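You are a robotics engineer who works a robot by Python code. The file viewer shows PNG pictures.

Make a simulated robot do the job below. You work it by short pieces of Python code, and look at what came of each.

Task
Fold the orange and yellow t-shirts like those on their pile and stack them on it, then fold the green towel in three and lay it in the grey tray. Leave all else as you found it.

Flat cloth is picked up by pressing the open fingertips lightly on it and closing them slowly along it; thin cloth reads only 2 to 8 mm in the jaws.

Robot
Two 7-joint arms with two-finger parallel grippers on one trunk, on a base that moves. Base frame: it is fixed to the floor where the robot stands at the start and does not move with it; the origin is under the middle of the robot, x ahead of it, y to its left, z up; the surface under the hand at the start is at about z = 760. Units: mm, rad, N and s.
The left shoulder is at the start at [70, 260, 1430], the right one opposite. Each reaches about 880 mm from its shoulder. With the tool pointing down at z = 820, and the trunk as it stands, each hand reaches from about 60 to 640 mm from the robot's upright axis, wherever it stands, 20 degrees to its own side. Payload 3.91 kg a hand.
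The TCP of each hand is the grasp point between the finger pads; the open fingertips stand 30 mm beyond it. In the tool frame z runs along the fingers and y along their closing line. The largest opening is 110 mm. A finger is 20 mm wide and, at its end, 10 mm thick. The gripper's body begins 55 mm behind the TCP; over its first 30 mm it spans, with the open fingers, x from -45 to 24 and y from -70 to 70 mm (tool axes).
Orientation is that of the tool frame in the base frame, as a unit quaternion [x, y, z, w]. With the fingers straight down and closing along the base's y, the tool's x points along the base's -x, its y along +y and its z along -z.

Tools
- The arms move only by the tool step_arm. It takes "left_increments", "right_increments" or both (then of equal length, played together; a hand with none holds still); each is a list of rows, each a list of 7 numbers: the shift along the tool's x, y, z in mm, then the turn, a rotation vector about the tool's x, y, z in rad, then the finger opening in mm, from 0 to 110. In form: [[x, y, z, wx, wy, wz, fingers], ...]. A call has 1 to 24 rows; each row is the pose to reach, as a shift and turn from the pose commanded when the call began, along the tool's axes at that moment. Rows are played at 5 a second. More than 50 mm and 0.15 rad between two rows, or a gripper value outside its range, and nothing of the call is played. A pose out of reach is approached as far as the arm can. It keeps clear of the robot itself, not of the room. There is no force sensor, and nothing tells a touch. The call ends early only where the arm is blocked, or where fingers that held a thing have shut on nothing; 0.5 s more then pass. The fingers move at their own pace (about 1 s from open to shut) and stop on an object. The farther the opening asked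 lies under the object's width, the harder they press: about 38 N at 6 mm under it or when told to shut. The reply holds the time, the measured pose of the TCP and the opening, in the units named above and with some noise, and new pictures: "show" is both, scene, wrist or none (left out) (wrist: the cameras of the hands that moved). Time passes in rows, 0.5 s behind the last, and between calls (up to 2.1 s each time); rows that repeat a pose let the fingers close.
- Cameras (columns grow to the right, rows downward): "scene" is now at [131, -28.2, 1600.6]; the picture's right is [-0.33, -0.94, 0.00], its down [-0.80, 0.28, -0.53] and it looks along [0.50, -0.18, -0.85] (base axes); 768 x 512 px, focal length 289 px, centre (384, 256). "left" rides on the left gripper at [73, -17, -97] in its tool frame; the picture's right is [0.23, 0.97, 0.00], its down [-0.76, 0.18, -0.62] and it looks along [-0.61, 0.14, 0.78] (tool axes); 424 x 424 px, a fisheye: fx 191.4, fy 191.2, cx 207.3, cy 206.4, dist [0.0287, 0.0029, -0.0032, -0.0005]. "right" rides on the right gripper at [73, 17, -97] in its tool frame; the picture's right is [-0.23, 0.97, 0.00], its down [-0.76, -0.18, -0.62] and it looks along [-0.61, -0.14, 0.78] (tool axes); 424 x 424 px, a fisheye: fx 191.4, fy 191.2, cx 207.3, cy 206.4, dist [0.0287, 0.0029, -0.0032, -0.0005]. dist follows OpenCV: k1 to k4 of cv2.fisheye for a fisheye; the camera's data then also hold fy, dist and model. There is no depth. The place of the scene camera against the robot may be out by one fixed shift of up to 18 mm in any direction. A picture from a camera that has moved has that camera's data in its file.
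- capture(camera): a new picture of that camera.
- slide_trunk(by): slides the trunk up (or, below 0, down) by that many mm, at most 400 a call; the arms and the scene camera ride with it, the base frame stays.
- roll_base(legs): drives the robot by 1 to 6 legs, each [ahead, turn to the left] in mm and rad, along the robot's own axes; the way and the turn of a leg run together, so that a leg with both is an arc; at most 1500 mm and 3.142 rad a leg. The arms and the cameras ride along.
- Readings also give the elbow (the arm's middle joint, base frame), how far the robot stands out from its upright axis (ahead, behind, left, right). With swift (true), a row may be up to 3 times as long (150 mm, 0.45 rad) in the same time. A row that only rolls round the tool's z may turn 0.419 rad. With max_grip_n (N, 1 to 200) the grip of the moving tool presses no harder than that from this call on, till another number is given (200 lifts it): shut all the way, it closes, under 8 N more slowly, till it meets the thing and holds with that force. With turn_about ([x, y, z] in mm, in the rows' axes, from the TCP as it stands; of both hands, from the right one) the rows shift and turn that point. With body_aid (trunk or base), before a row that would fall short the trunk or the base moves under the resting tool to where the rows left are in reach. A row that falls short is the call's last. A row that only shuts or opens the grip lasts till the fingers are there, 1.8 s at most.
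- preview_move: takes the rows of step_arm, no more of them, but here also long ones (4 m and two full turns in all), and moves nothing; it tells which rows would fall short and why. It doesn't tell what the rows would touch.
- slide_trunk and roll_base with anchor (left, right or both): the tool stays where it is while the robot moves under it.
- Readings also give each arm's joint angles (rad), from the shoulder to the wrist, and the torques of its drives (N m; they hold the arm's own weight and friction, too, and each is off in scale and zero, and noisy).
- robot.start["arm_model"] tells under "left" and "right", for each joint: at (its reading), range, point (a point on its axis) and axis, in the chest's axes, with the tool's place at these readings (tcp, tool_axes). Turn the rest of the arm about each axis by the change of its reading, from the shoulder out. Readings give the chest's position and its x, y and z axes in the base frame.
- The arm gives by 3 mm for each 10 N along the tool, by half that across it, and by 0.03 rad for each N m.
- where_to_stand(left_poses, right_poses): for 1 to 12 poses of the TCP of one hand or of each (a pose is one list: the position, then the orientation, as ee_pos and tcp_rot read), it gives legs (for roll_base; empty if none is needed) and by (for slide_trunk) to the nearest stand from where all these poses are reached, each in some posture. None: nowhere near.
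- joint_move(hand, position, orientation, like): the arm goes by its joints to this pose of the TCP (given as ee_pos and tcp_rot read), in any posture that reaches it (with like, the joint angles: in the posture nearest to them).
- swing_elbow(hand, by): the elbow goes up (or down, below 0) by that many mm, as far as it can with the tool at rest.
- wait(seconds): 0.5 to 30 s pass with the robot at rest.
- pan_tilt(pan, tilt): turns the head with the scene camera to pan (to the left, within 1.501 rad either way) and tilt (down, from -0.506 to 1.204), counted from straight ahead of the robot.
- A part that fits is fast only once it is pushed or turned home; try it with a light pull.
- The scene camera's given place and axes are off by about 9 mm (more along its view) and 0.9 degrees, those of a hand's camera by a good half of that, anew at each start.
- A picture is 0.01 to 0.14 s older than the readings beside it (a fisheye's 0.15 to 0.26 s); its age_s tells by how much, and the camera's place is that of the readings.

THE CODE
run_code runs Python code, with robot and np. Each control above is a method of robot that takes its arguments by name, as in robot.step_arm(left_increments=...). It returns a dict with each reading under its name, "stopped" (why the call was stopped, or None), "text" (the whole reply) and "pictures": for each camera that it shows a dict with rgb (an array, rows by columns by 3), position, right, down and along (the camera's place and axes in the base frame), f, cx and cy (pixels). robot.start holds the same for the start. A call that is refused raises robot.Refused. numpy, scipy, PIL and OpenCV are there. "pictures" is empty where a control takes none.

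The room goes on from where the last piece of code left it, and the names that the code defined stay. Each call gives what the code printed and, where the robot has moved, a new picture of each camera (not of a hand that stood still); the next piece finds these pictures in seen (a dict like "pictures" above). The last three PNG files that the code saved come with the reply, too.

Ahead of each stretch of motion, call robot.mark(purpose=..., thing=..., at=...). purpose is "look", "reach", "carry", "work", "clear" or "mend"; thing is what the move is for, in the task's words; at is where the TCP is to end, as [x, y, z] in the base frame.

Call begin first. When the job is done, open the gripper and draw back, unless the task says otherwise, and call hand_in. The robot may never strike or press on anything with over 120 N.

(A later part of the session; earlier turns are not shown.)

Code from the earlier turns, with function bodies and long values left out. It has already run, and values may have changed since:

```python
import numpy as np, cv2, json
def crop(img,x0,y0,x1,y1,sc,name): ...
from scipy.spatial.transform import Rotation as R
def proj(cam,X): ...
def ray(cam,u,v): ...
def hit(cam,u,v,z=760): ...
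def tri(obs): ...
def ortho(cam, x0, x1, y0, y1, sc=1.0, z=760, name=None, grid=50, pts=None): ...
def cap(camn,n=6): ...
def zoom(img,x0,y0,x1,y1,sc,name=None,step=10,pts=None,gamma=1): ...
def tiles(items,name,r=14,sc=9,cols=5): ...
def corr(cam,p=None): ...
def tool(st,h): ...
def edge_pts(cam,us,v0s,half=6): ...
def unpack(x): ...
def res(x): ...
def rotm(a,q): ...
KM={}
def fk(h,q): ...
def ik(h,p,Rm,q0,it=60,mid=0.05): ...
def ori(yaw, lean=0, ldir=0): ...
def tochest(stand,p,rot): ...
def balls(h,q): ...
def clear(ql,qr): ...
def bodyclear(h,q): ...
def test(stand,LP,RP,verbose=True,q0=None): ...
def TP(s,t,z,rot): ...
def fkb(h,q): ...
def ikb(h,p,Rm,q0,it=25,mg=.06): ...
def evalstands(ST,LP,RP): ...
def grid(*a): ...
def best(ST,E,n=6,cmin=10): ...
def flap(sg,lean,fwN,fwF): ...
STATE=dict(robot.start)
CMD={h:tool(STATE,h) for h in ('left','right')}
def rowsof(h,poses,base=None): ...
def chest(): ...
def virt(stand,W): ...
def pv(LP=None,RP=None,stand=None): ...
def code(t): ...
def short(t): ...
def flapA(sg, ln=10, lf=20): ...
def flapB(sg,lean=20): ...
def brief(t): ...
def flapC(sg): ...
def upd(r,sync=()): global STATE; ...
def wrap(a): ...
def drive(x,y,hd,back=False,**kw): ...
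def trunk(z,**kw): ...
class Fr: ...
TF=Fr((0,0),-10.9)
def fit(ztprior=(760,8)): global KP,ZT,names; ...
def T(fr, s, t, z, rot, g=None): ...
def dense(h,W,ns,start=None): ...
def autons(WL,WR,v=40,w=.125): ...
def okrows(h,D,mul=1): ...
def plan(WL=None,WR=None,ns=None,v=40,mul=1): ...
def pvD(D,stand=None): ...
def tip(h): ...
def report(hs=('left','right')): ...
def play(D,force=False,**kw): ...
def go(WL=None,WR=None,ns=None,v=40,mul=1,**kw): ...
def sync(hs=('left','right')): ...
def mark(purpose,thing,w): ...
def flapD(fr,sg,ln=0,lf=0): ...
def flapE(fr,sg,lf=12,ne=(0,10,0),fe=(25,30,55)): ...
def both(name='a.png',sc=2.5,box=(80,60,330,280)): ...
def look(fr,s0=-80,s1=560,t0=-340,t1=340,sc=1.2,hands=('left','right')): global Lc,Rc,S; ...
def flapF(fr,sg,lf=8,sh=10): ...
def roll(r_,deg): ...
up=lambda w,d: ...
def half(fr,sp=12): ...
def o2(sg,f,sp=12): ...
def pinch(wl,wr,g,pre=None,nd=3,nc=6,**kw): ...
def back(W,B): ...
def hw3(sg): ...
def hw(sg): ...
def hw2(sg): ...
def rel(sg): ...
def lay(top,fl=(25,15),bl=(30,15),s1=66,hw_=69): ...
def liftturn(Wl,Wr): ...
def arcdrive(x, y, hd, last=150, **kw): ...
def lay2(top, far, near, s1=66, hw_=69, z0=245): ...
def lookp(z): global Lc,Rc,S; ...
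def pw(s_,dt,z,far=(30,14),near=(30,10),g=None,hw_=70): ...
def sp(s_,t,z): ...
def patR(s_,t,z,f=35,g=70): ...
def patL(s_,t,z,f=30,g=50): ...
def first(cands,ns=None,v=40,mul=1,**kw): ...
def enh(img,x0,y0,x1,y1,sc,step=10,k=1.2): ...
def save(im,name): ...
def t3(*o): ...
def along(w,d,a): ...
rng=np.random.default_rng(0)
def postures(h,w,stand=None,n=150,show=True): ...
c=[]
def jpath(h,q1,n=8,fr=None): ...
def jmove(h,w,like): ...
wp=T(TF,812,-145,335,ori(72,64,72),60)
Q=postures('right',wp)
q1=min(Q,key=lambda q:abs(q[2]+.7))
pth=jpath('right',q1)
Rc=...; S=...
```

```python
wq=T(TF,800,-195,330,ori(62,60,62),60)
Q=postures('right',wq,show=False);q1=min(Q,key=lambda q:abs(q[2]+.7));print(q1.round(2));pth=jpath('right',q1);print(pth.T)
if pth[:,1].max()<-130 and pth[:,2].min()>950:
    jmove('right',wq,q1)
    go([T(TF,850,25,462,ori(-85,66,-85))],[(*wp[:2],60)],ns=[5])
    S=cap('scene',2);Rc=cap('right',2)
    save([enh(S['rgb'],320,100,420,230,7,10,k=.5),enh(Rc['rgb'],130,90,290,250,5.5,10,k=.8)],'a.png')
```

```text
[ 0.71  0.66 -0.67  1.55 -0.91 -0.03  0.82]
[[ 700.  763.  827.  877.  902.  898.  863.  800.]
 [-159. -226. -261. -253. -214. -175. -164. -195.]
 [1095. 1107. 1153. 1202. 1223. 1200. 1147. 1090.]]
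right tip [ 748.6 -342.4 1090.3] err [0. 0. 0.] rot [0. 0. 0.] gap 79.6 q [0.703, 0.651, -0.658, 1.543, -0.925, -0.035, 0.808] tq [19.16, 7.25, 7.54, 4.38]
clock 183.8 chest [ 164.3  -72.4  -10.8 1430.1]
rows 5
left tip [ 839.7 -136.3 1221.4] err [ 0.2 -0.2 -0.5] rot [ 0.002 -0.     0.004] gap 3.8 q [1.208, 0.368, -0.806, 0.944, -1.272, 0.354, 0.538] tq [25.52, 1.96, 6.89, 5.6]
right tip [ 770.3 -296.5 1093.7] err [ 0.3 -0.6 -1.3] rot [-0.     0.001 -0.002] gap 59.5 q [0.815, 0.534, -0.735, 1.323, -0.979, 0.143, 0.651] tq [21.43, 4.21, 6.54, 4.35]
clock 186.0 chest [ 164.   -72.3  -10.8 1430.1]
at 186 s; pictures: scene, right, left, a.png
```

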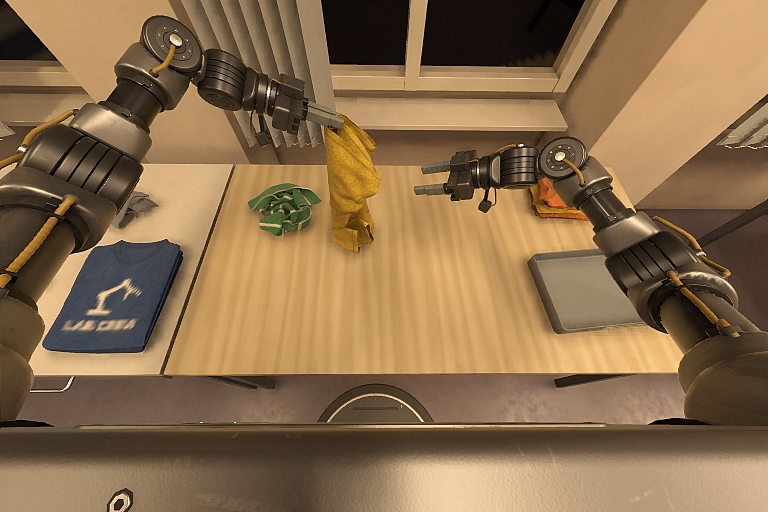

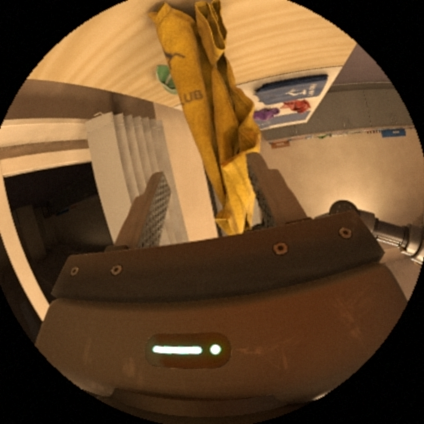

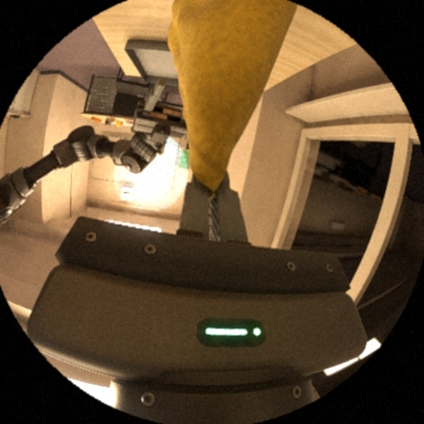

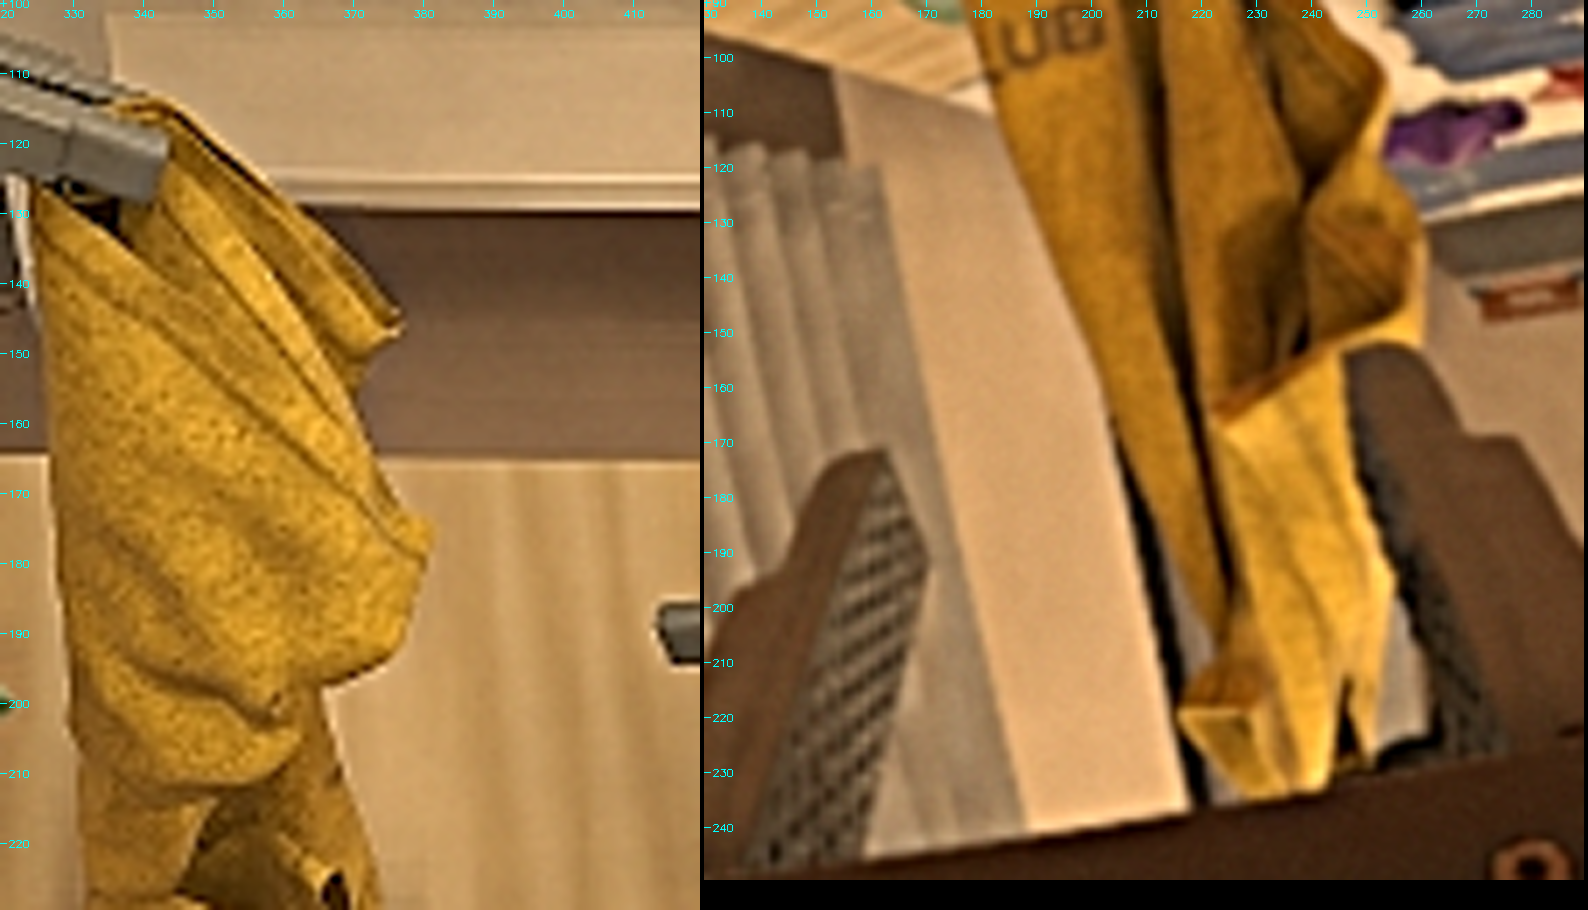

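```python
S=cap('scene',3);Rc=cap('right',3)
print('C1',t3((S,381,174.5),(Rc,221,166)))
print('side',t3((S,377,192),(Rc,258,147)),t3((S,377,192),(Rc,245,153)))
print('hem',t3((S,376,171),(Rc,232,167)))
print('C2',t3((S,376.5,146),(Rc,217,219)))
save([enh(S['rgb'],350,150,400,210,14,10,k=.4),enh(Rc['rgb'],195,125,275,200,11,10,k=.8)],'a.png')
```

```text
C1 (array([ 832.6,  -54.6, 1093.3]), [0.4, 0.4])
side (array([ 786.9,  -45.1, 1080.1]), [1.7, 1.7]) (array([ 797.7,  -46. , 1079.3]), [5.9, 5.9])
hem (array([ 827.6,  -41.3, 1101.5]), [6.3, 6.3])
C2 (array([ 855.1,  -44.6, 1160.9]), [1.4, 1.4])
at 187 s; pictures: a.png
```

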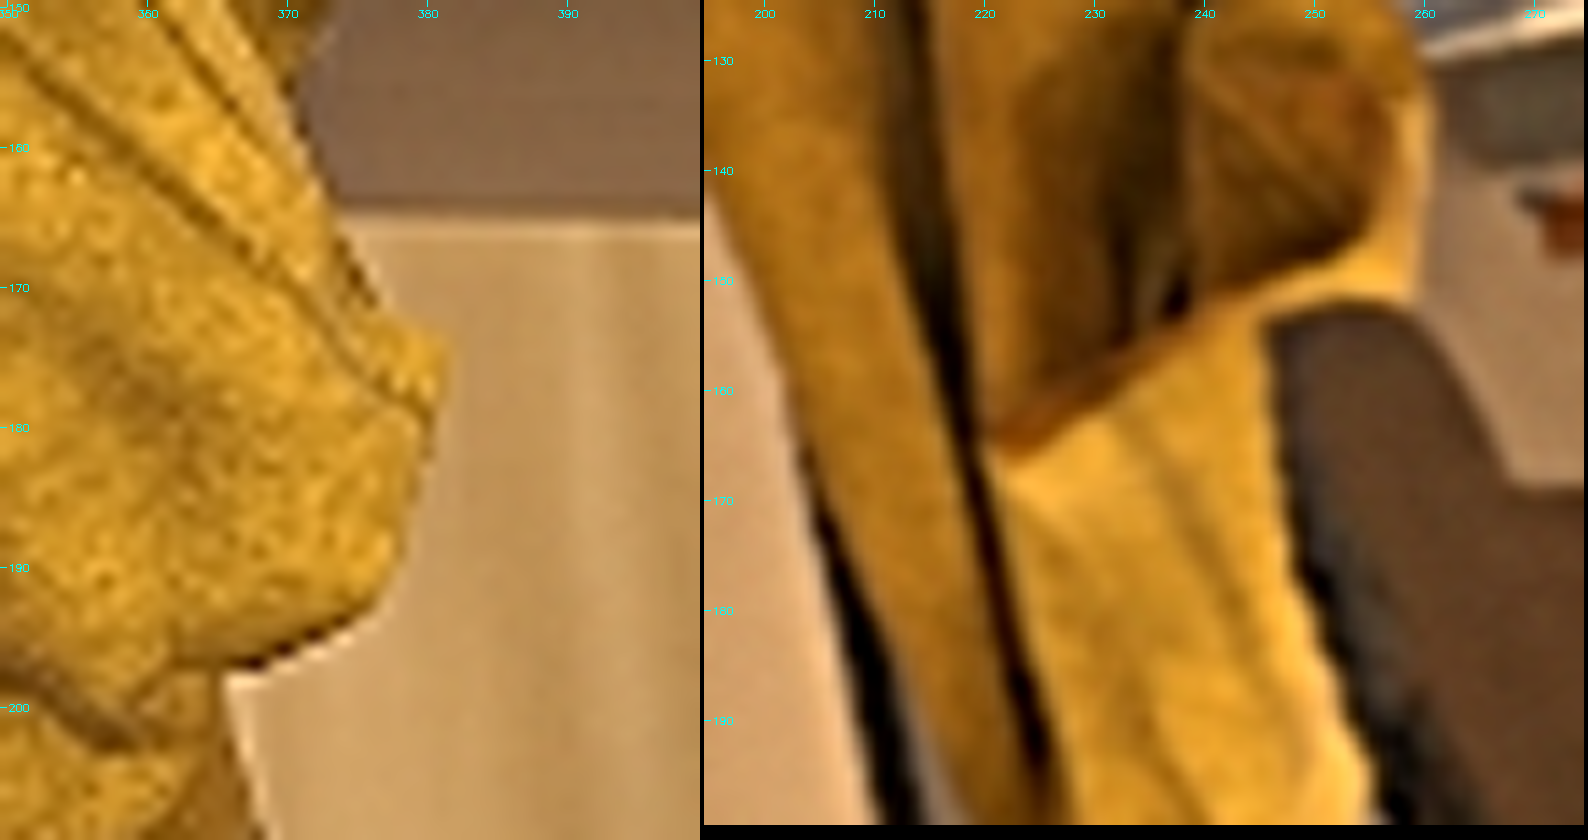

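```python
c=[]
for a,f in ((78,85),(70,80),(65,75)):
    rg=ori(a-90,f,a);wg=T(TF,824,-27,333,rg,50)
    c.append((None,[(*along(wg,-58,a)[:2],50),wg]))
if first(c,ns=[6,4]):
    S=cap('scene',1);Rc=cap('right',2)
    save([enh(S['rgb'],320,100,420,230,7,10,k=.5),enh(Rc['rgb'],130,90,290,250,5.5,10,k=.8)],'a.png')
```

```text
candidate 0
rows 16
right tip [ 804.  -183.1 1092.4] err [ 0.  -0.7 -0.6] rot [ 0.002  0.001 -0.001] gap 50.4 q [0.796, 0.152, -0.447, 0.78, -1.136, 0.323, 1.679] tq [22.33, 0.64, 4.0, 6.19]
clock 191.2 chest [ 164.1  -72.7  -10.8 1430.1]
at 191 s; pictures: scene, right, a.png
```

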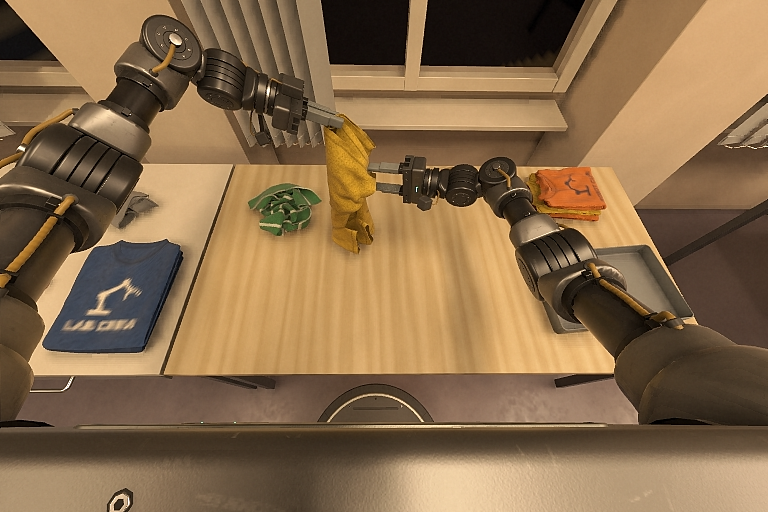

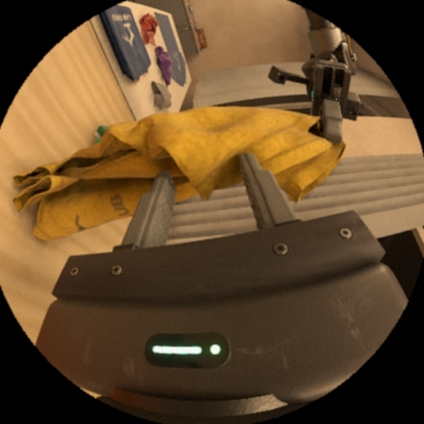

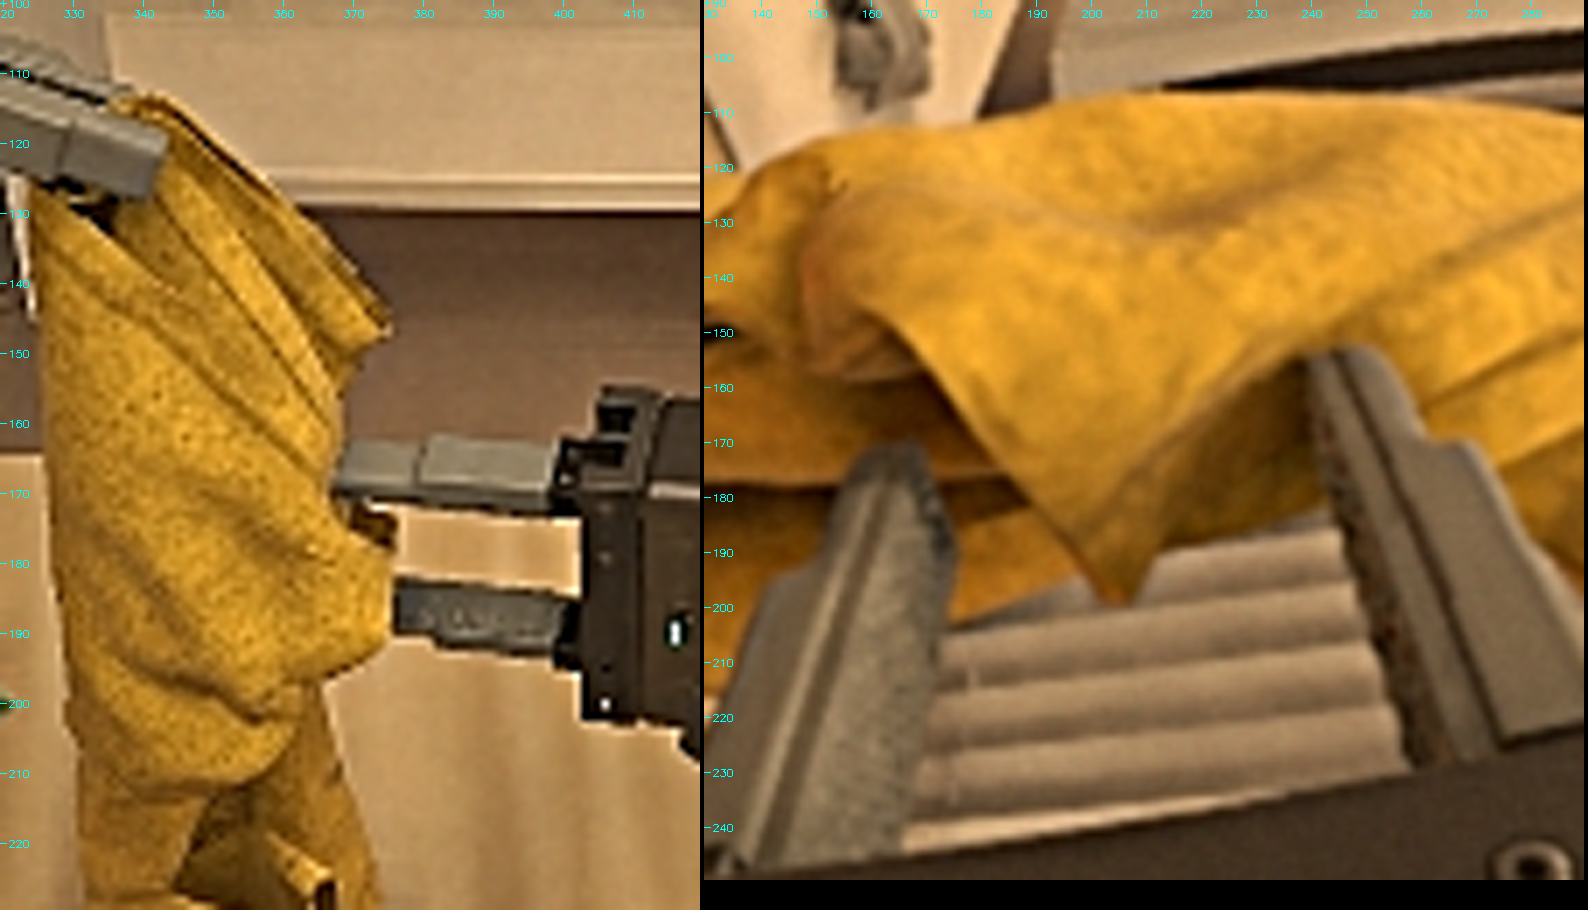

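```python
rg=CMD['right'][1];w1=T(TF,824,-22,330,TF.R.inv()*rg,20);w2=T(TF,825,-19,329,TF.R.inv()*rg,0)
go(None,[w1,w2,w2],ns=[3,2,1])
S=cap('scene',1);Rc=cap('right',2)
save([enh(S['rgb'],320,100,420,230,7,10,k=.5),enh(Rc['rgb'],130,90,290,250,5.5,10,k=.8)],'a.png')
```

```text
rows 6
right tip [ 806.4 -175.  1088.9] err [-0.1 -0.3 -0.1] rot [0.001 0.002 0.   ] gap 2.9 q [0.806, 0.134, -0.463, 0.747, -1.126, 0.333, 1.665] tq [22.88, 0.84, 3.73, 6.42]
clock 194.0 chest [ 164.3  -72.3  -10.8 1430.1]
at 194 s; pictures: scene, right, a.png
```

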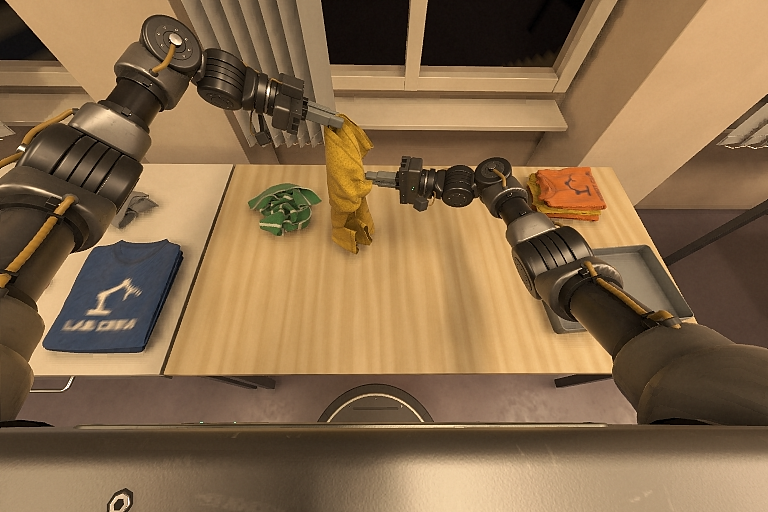

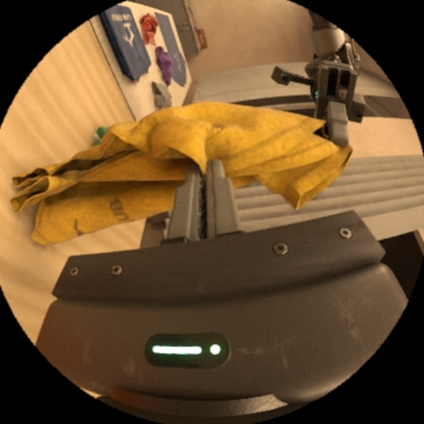

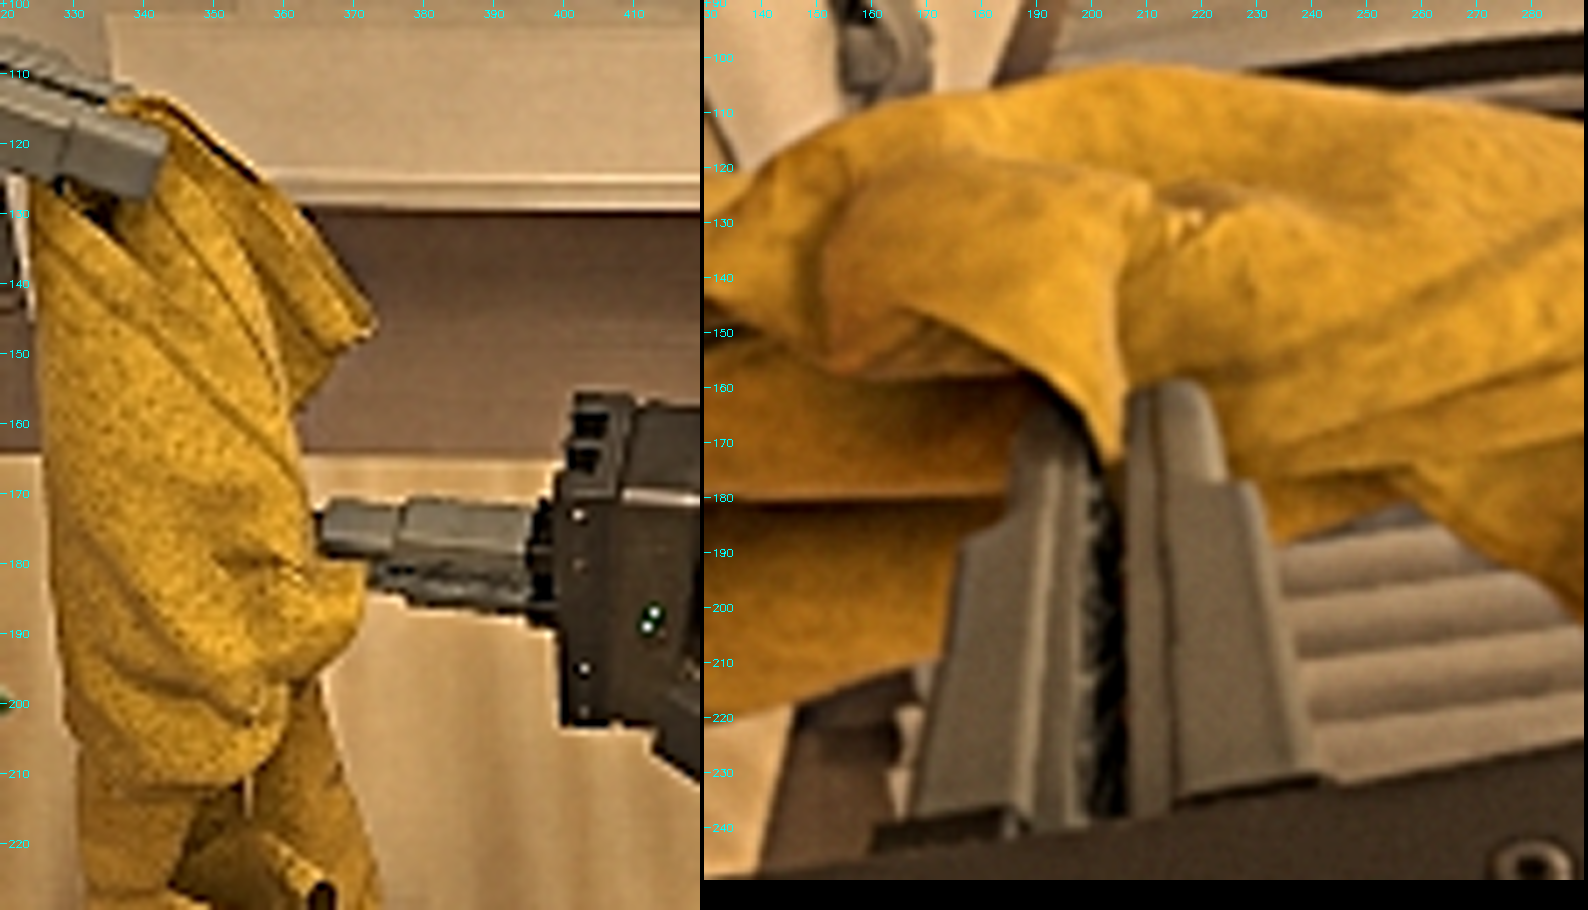

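```python
c=[]
for ar,fr_,u in ((62,80,860),(55,75,860),(50,80,880)):
    WL=[T(TF,853,45,540,ori(-72,72,-72)),T(TF,u,55,600,ori(-62,76,-62))]
    WR=[T(TF,842,-70,470,ori((ar+78)/2-50,83,(ar+78)/2)),T(TF,u,-100,600,ori(ar,fr_,ar))]
    c.append((WL,WR))
mark('work','yellow t-shirt',c[0][1][-1])
first(c,ns=[6,6])
S=cap('scene',1);save(enh(S['rgb'],280,40,480,270,4.5,20,k=.5),'a.png')
```

```text
candidate 0
rows 13
left tip [ 855.3 -109.  1360.1] err [ 0.3 -0.4  0.2] rot [0.003 0.002 0.005] gap 3.8 q [1.077, 0.503, -0.496, 1.553, -1.072, -0.037, 1.124] tq [22.48, 4.07, 7.31, 4.48]
right tip [ 826.  -261.1 1359.5] err [ 0.4 -0.3 -0.4] rot [-0.001  0.002 -0.001] gap 2.9 q [1.019, 0.424, -0.459, 1.567, -1.018, -0.084, 1.079] tq [22.9, 3.57, 6.55, 3.74]
clock 197.3 chest [ 164.2  -72.4  -10.8 1429.2]
at 197 s; pictures: scene, right, left, a.png
```

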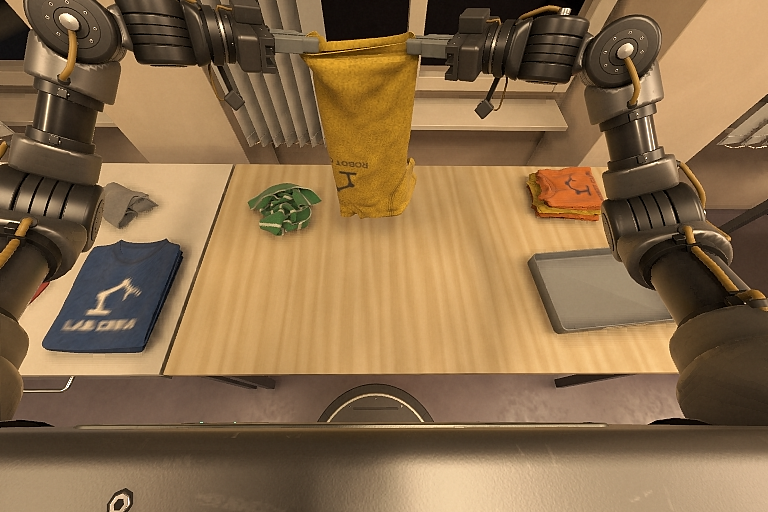

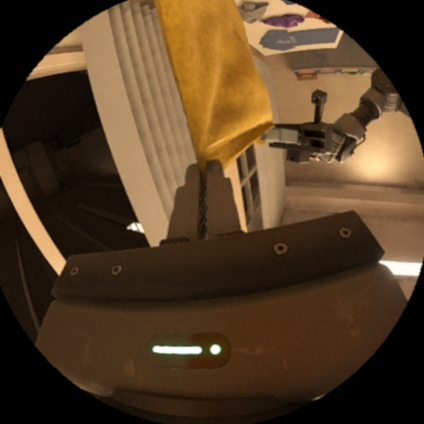

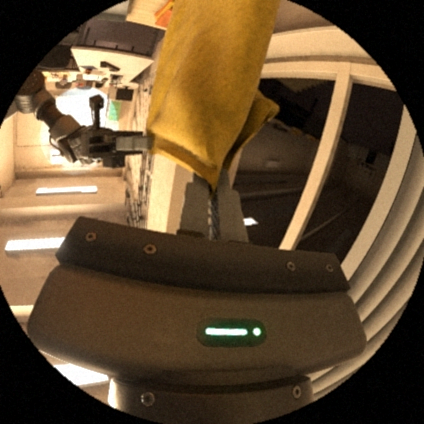

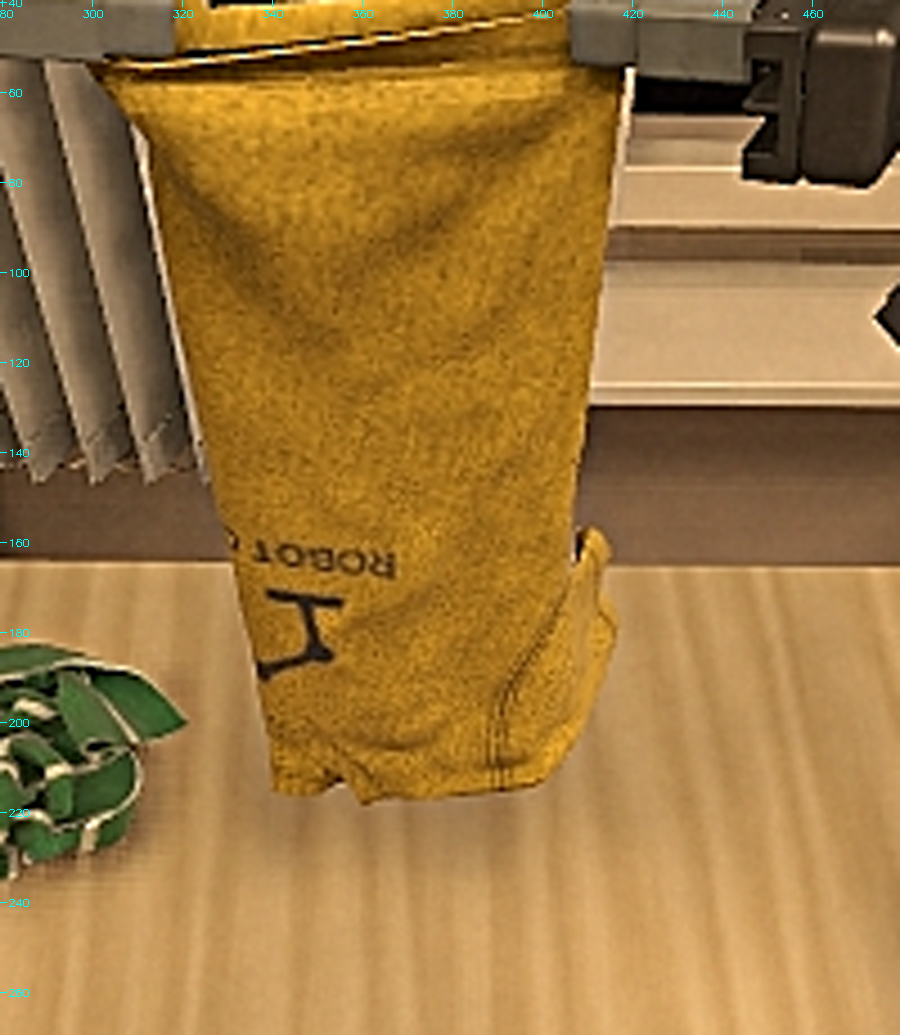

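```python
c=[]
for a,f in ((-60,75),(-55,70)):
    c.append(([T(TF,858,62,598,ori(-62,76,-62),45),T(TF,830,120,570,ori(-62,76,-62),60),T(TF,790,130,400,ori(a,f,a),60)],[(*CMD['right'],0),(*CMD['right'],0),T(TF,830,-90,620,ori(62,80,62))]))
mark('reach','yellow t-shirt',TF.p(830,0,1080))
first(c,ns=[4,3,6])
upd(robot.wait(seconds=2.0))
S=cap('scene',1);Lc=cap('left',1);Rc=cap('right',1)
save([enh(S['rgb'],300,20,460,290,3.8,20,k=.5),enh(Lc['rgb'],80,0,340,270,3.8,20,k=.8)],'a.png')
```

```text
candidate 0
rows 13
left tip [ 800.7  -21.8 1159.4] err [ 0.3 -0.2 -0.6] rot [ 0.002 -0.003  0.004] gap 59.5 q [0.546, 0.668, -0.414, 1.679, -0.86, 0.075, 0.815] tq [17.11, 8.26, 6.56, 6.43]
right tip [ 798.2 -246.2 1379.7] err [ 0.1 -0.8 -0.2] rot [-0.001  0.005 -0.002] gap 2.9 q [1.016, 0.433, -0.442, 1.714, -1.049, -0.152, 1.204] tq [23.34, 2.08, 6.37, 3.12]
clock 201.0 chest [ 164.2  -72.5  -10.8 1429.2]
at 203 s; pictures: scene, right, left, a.png
```

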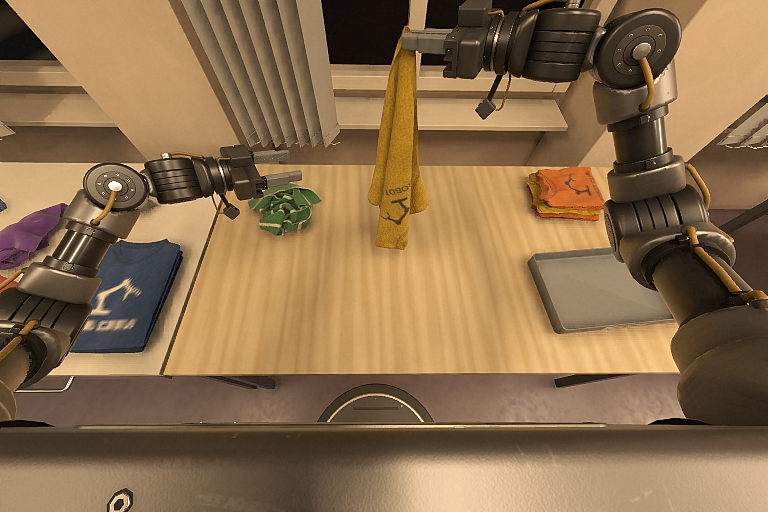

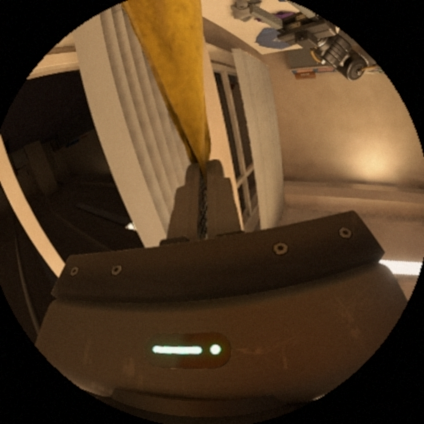

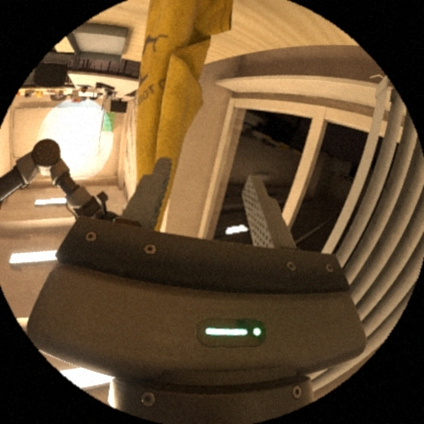

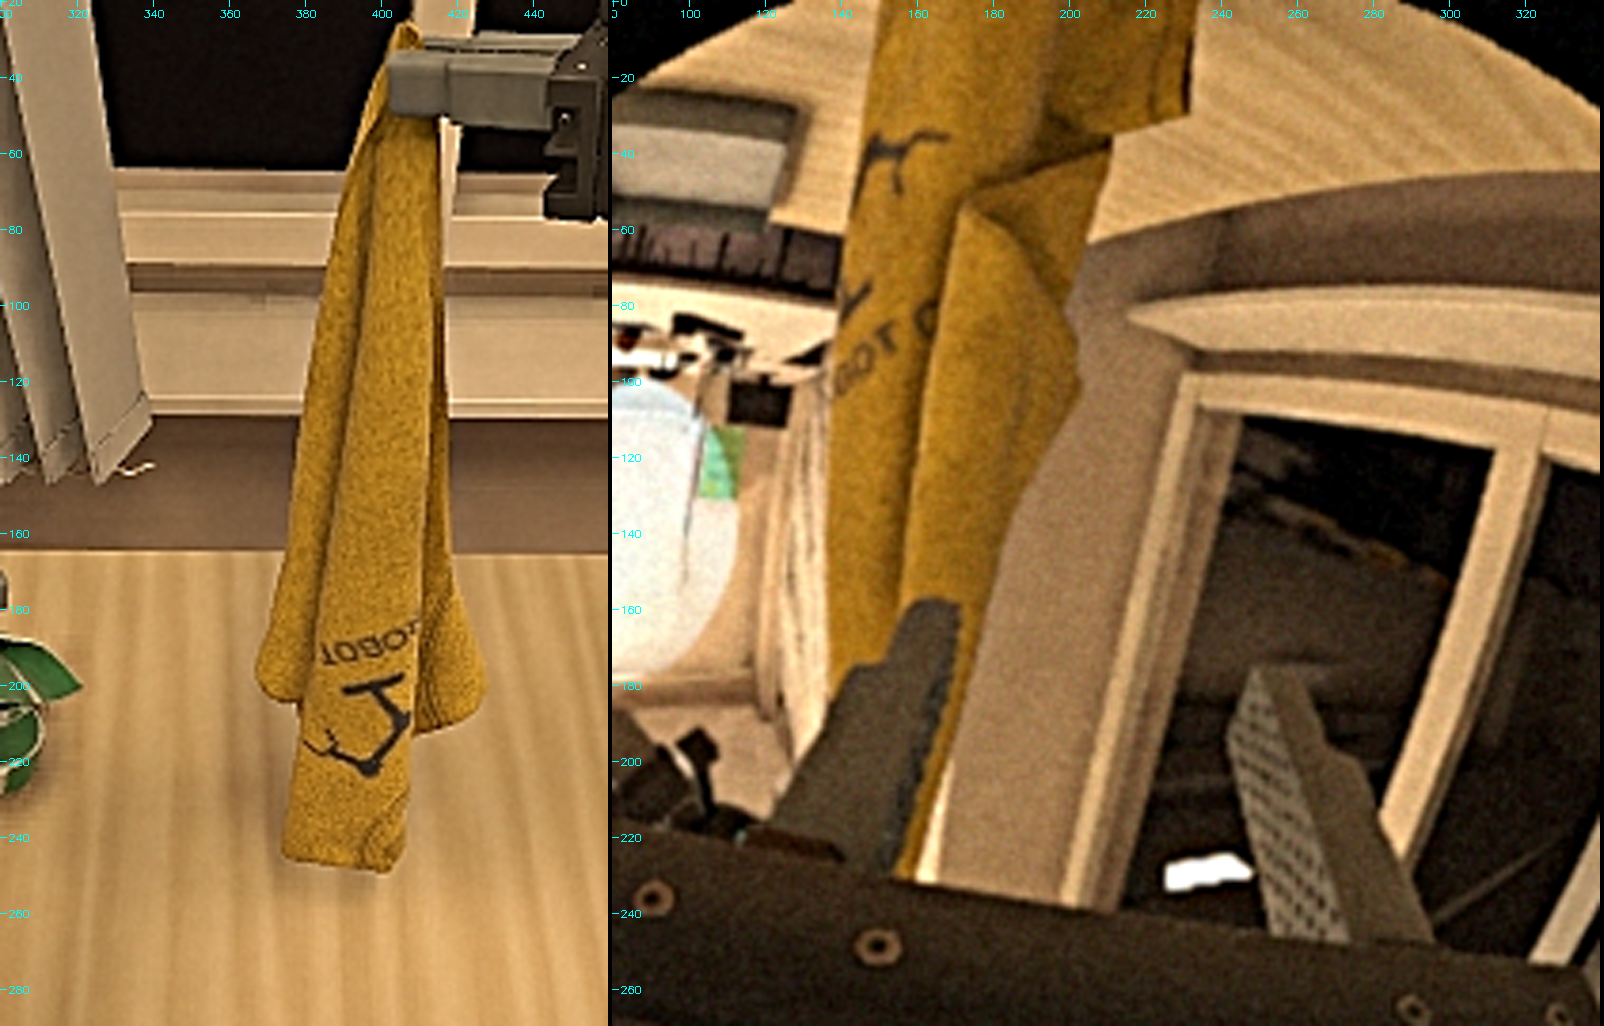

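```python
S=cap('scene',1);Lc=cap('left',2)
for a,b in (((372,203),(172,55)),((367.5,196),(172,55)),((368,193),(202,95)),((378,204),(210,38))): print(a,b,t3((S,*a),(Lc,*b)))
save([enh(S['rgb'],350,130,440,260,7.5,10,k=.5),enh(Lc['rgb'],130,0,250,170,6,10,k=1)[::-1,::-1].copy()],'a.png')
```

```text
(372, 203) (172, 55) (array([ 800.2,  -32. , 1025.1]), [0.1, 0.1])
(367.5, 196) (172, 55) (array([ 803.2,  -20.9, 1034.8]), [9.0, 9.0])
(368, 193) (202, 95) (array([ 832.6,  -14.9, 1061.5]), [24.3, 24.3])
(378, 204) (210, 38) (array([856.8, -46.8, 962.2]), [6.1, 6.1])
at 204 s; pictures: a.png
```

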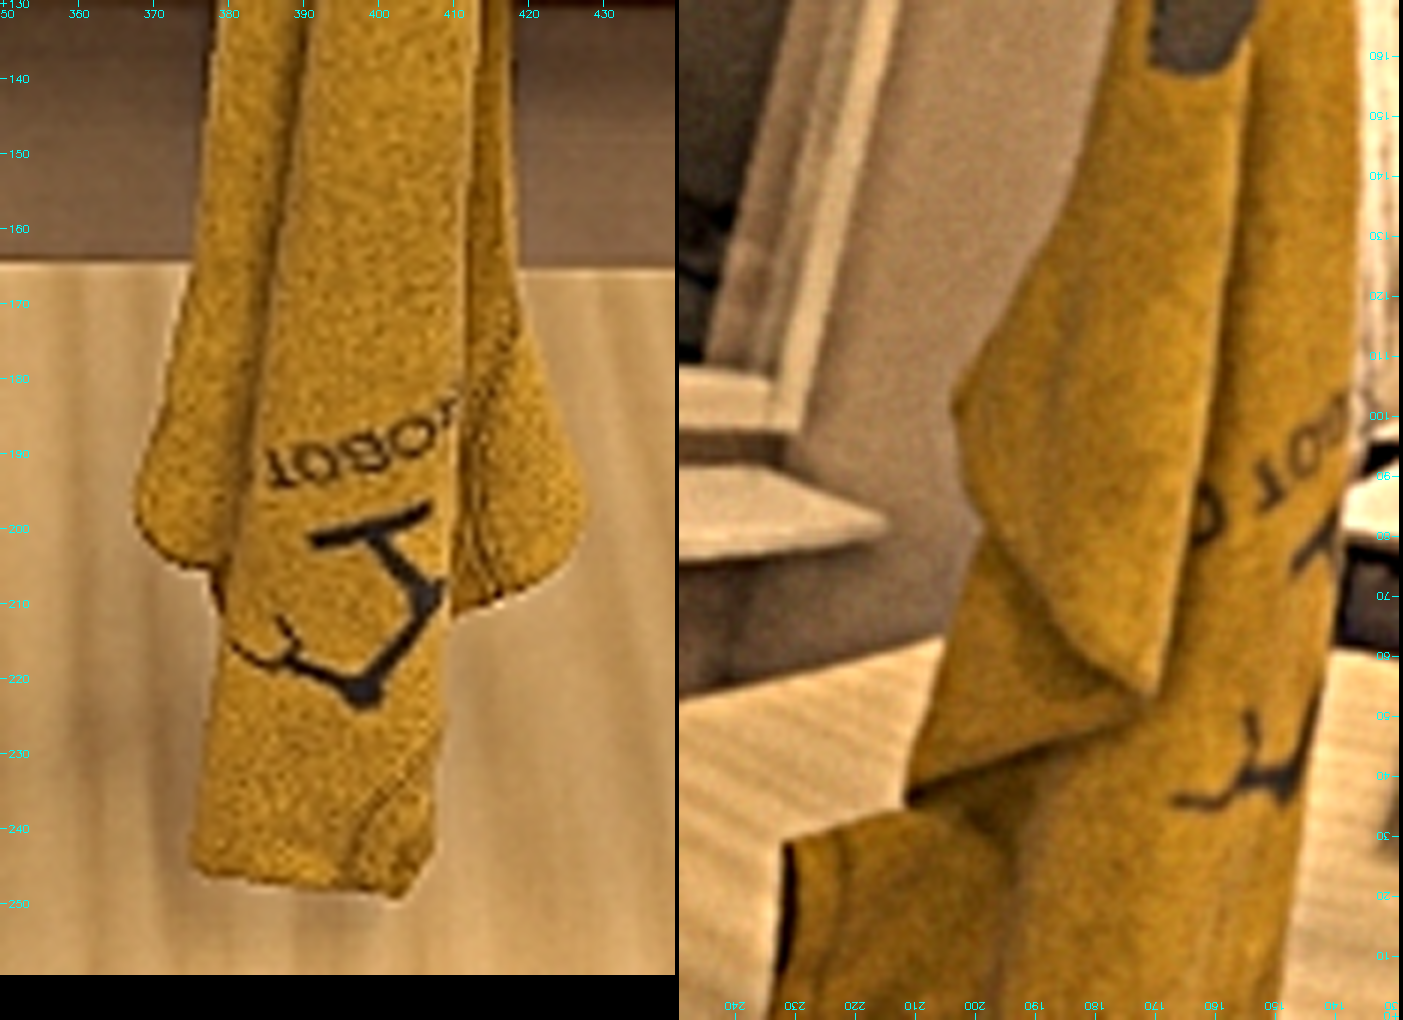

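```python
first([([T(TF,830,55,300,ori(a,f,a),60)],None) for a,f in ((-78,75),(-70,72))],ns=[6])
S=cap('scene',1);Lc2=Lc;Lc=cap('left',3)
save(enh(Lc['rgb'],110,20,310,250,5,10,k=1)[::-1,::-1].copy(),'a.png')
```

```text
candidate 0
rows 6
left tip [ 825.6 -102.4 1059.8] err [ 0.1  0.6 -0.2] rot [-0.    -0.004  0.001] gap 59.5 q [0.899, 0.4, -0.845, 0.833, -1.0, 0.546, 0.3] tq [23.09, 3.48, 4.93, 5.79]
clock 206.1 chest [ 163.6  -71.5  -10.8 1429.2]
at 206 s; pictures: scene, left, a.png
```

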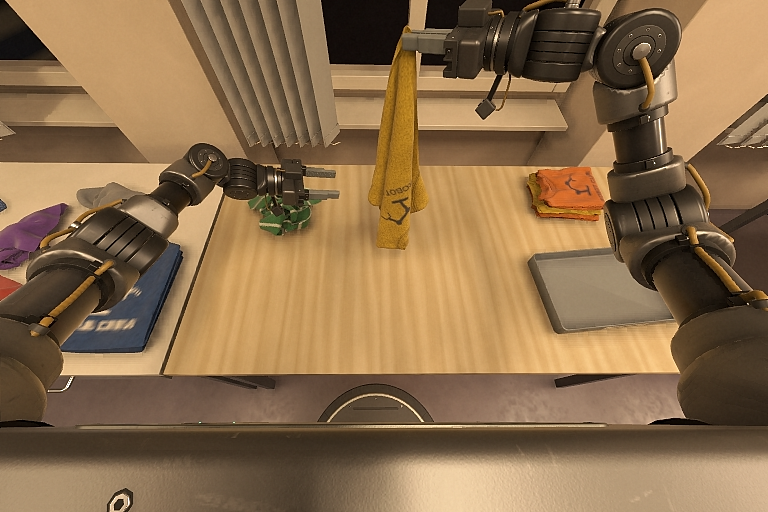

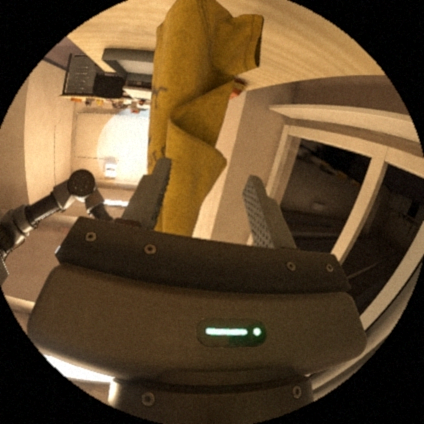

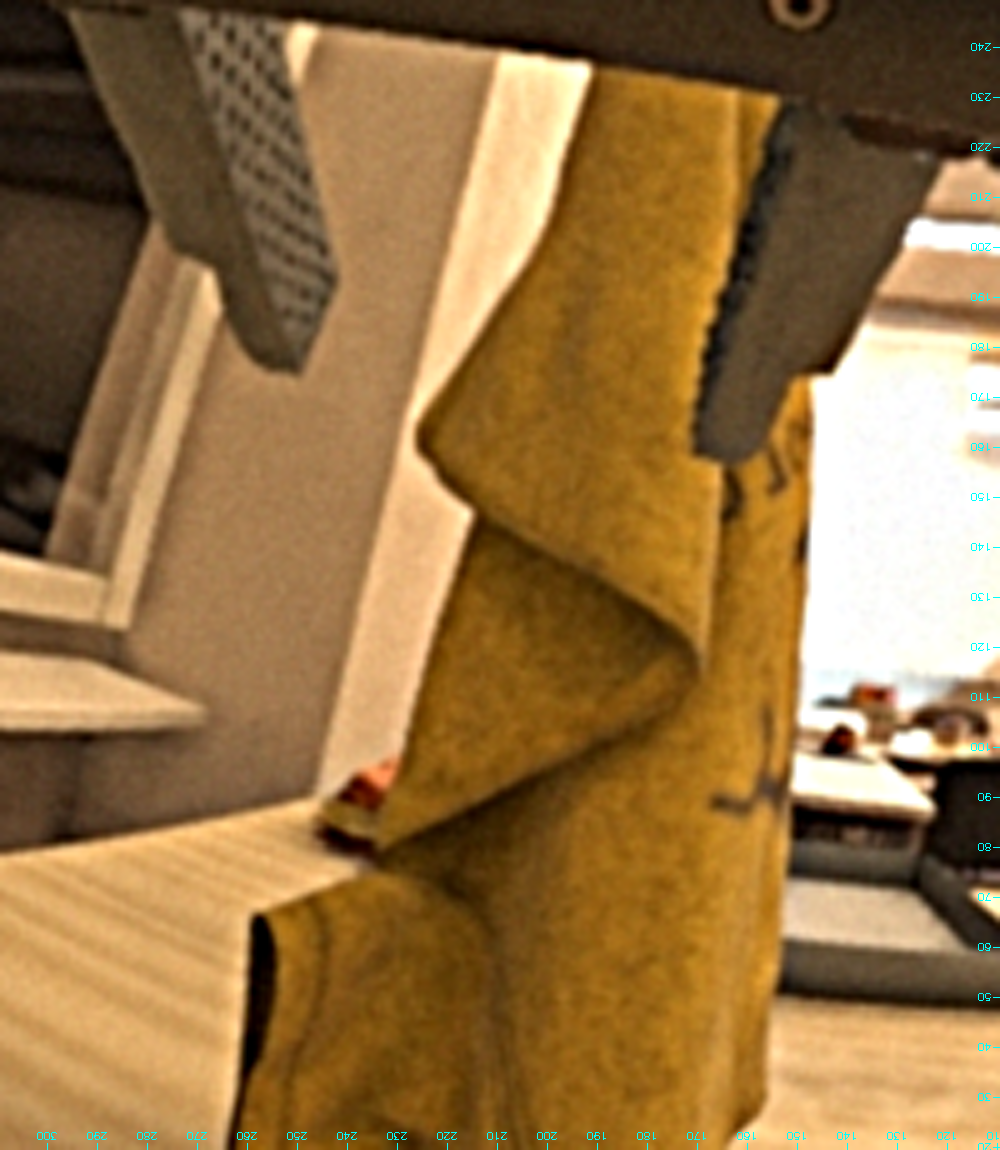

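```python
g=TF.inv(tip('right'))
for n,a,b in (('A',(172,54),(169.5,116)),('B',(203,100),(226,163)),('C',(210.5,36),(233,78)),('cuff',(231.5,29),(258,66))):
    X,e=t3((Lc2,*a),(Lc,*b));print(n,X,e,round(np.linalg.norm(X-g)))
Lc=cap('left',10)
save(enh(Lc['rgb'],165,100,245,240,8,10,k=2)[::-1,::-1].copy(),'a.png')
```

```text
A [ 801.5  -40.7 1019.3] [1.6, 1.6] 365
B [ 902.4  -89.4 1071.4] [0.8, 0.8] 317
C [879.9 -81.  942.4] [0.3, 0.3] 441
cuff [902.  -53.4 921.8] [1.6, 1.6] 465
at 208 s; pictures: a.png
```

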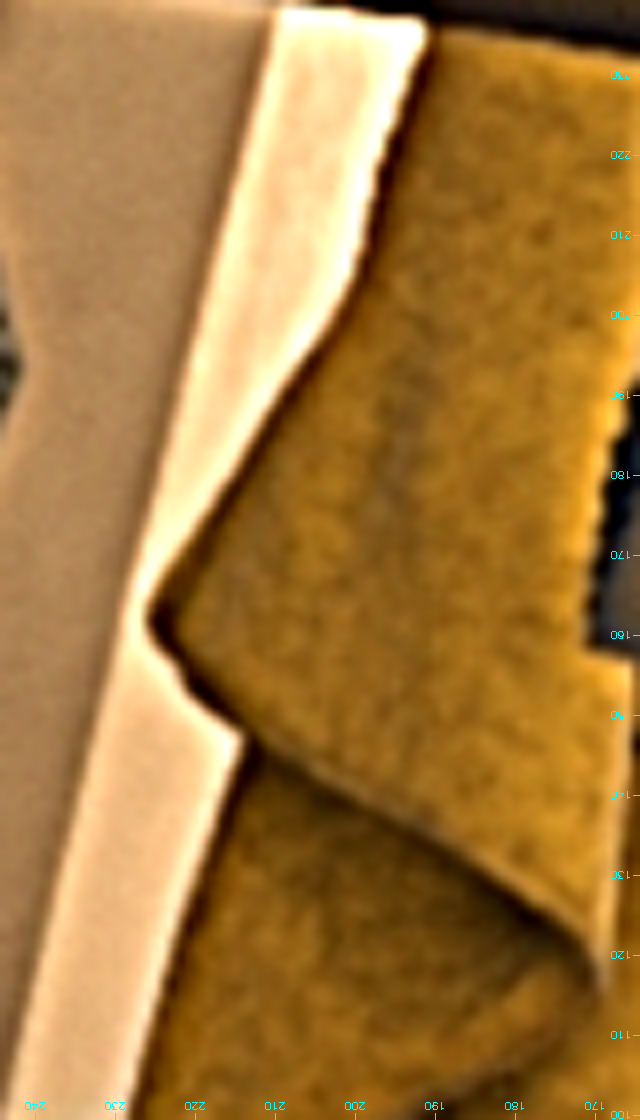

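```python
first([([T(TF,820,90,305,ori(-82,78,-82),60)],[T(TF,830,-90,620,ori(a+90,f,a))]) for a,f in ((75,82),(68,80),(62,80))],ns=[14])
upd(robot.wait(seconds=2.0))
S=cap('scene',1);Lc=cap('left',1)
save([enh(S['rgb'],330,20,460,270,4.2,20,k=.5),enh(Lc['rgb'],110,20,310,250,4.5,20,k=.8)[::-1,::-1].copy()],'a.png')
```

```text
candidate 0
rows 14
left tip [ 823.1  -66.2 1064.3] err [ 0.9  0.5 -0.6] rot [0.002 0.002 0.002] gap 59.5 q [0.99, 0.422, -1.018, 0.668, -1.061, 0.815, 0.202] tq [23.62, 3.56, 5.07, 5.35]
right tip [ 798.6 -245.9 1379.1] err [ 0.5 -0.6 -1. ] rot [ 0.001 -0.002 -0.004] gap 2.9 q [1.161, 0.538, -0.726, 1.522, -0.876, 0.272, -0.44] tq [23.49, 3.34, 8.18, 3.3]
clock 211.6 chest [ 164.5  -72.5  -10.8 1429.1]
at 214 s; pictures: scene, right, left, a.png
```

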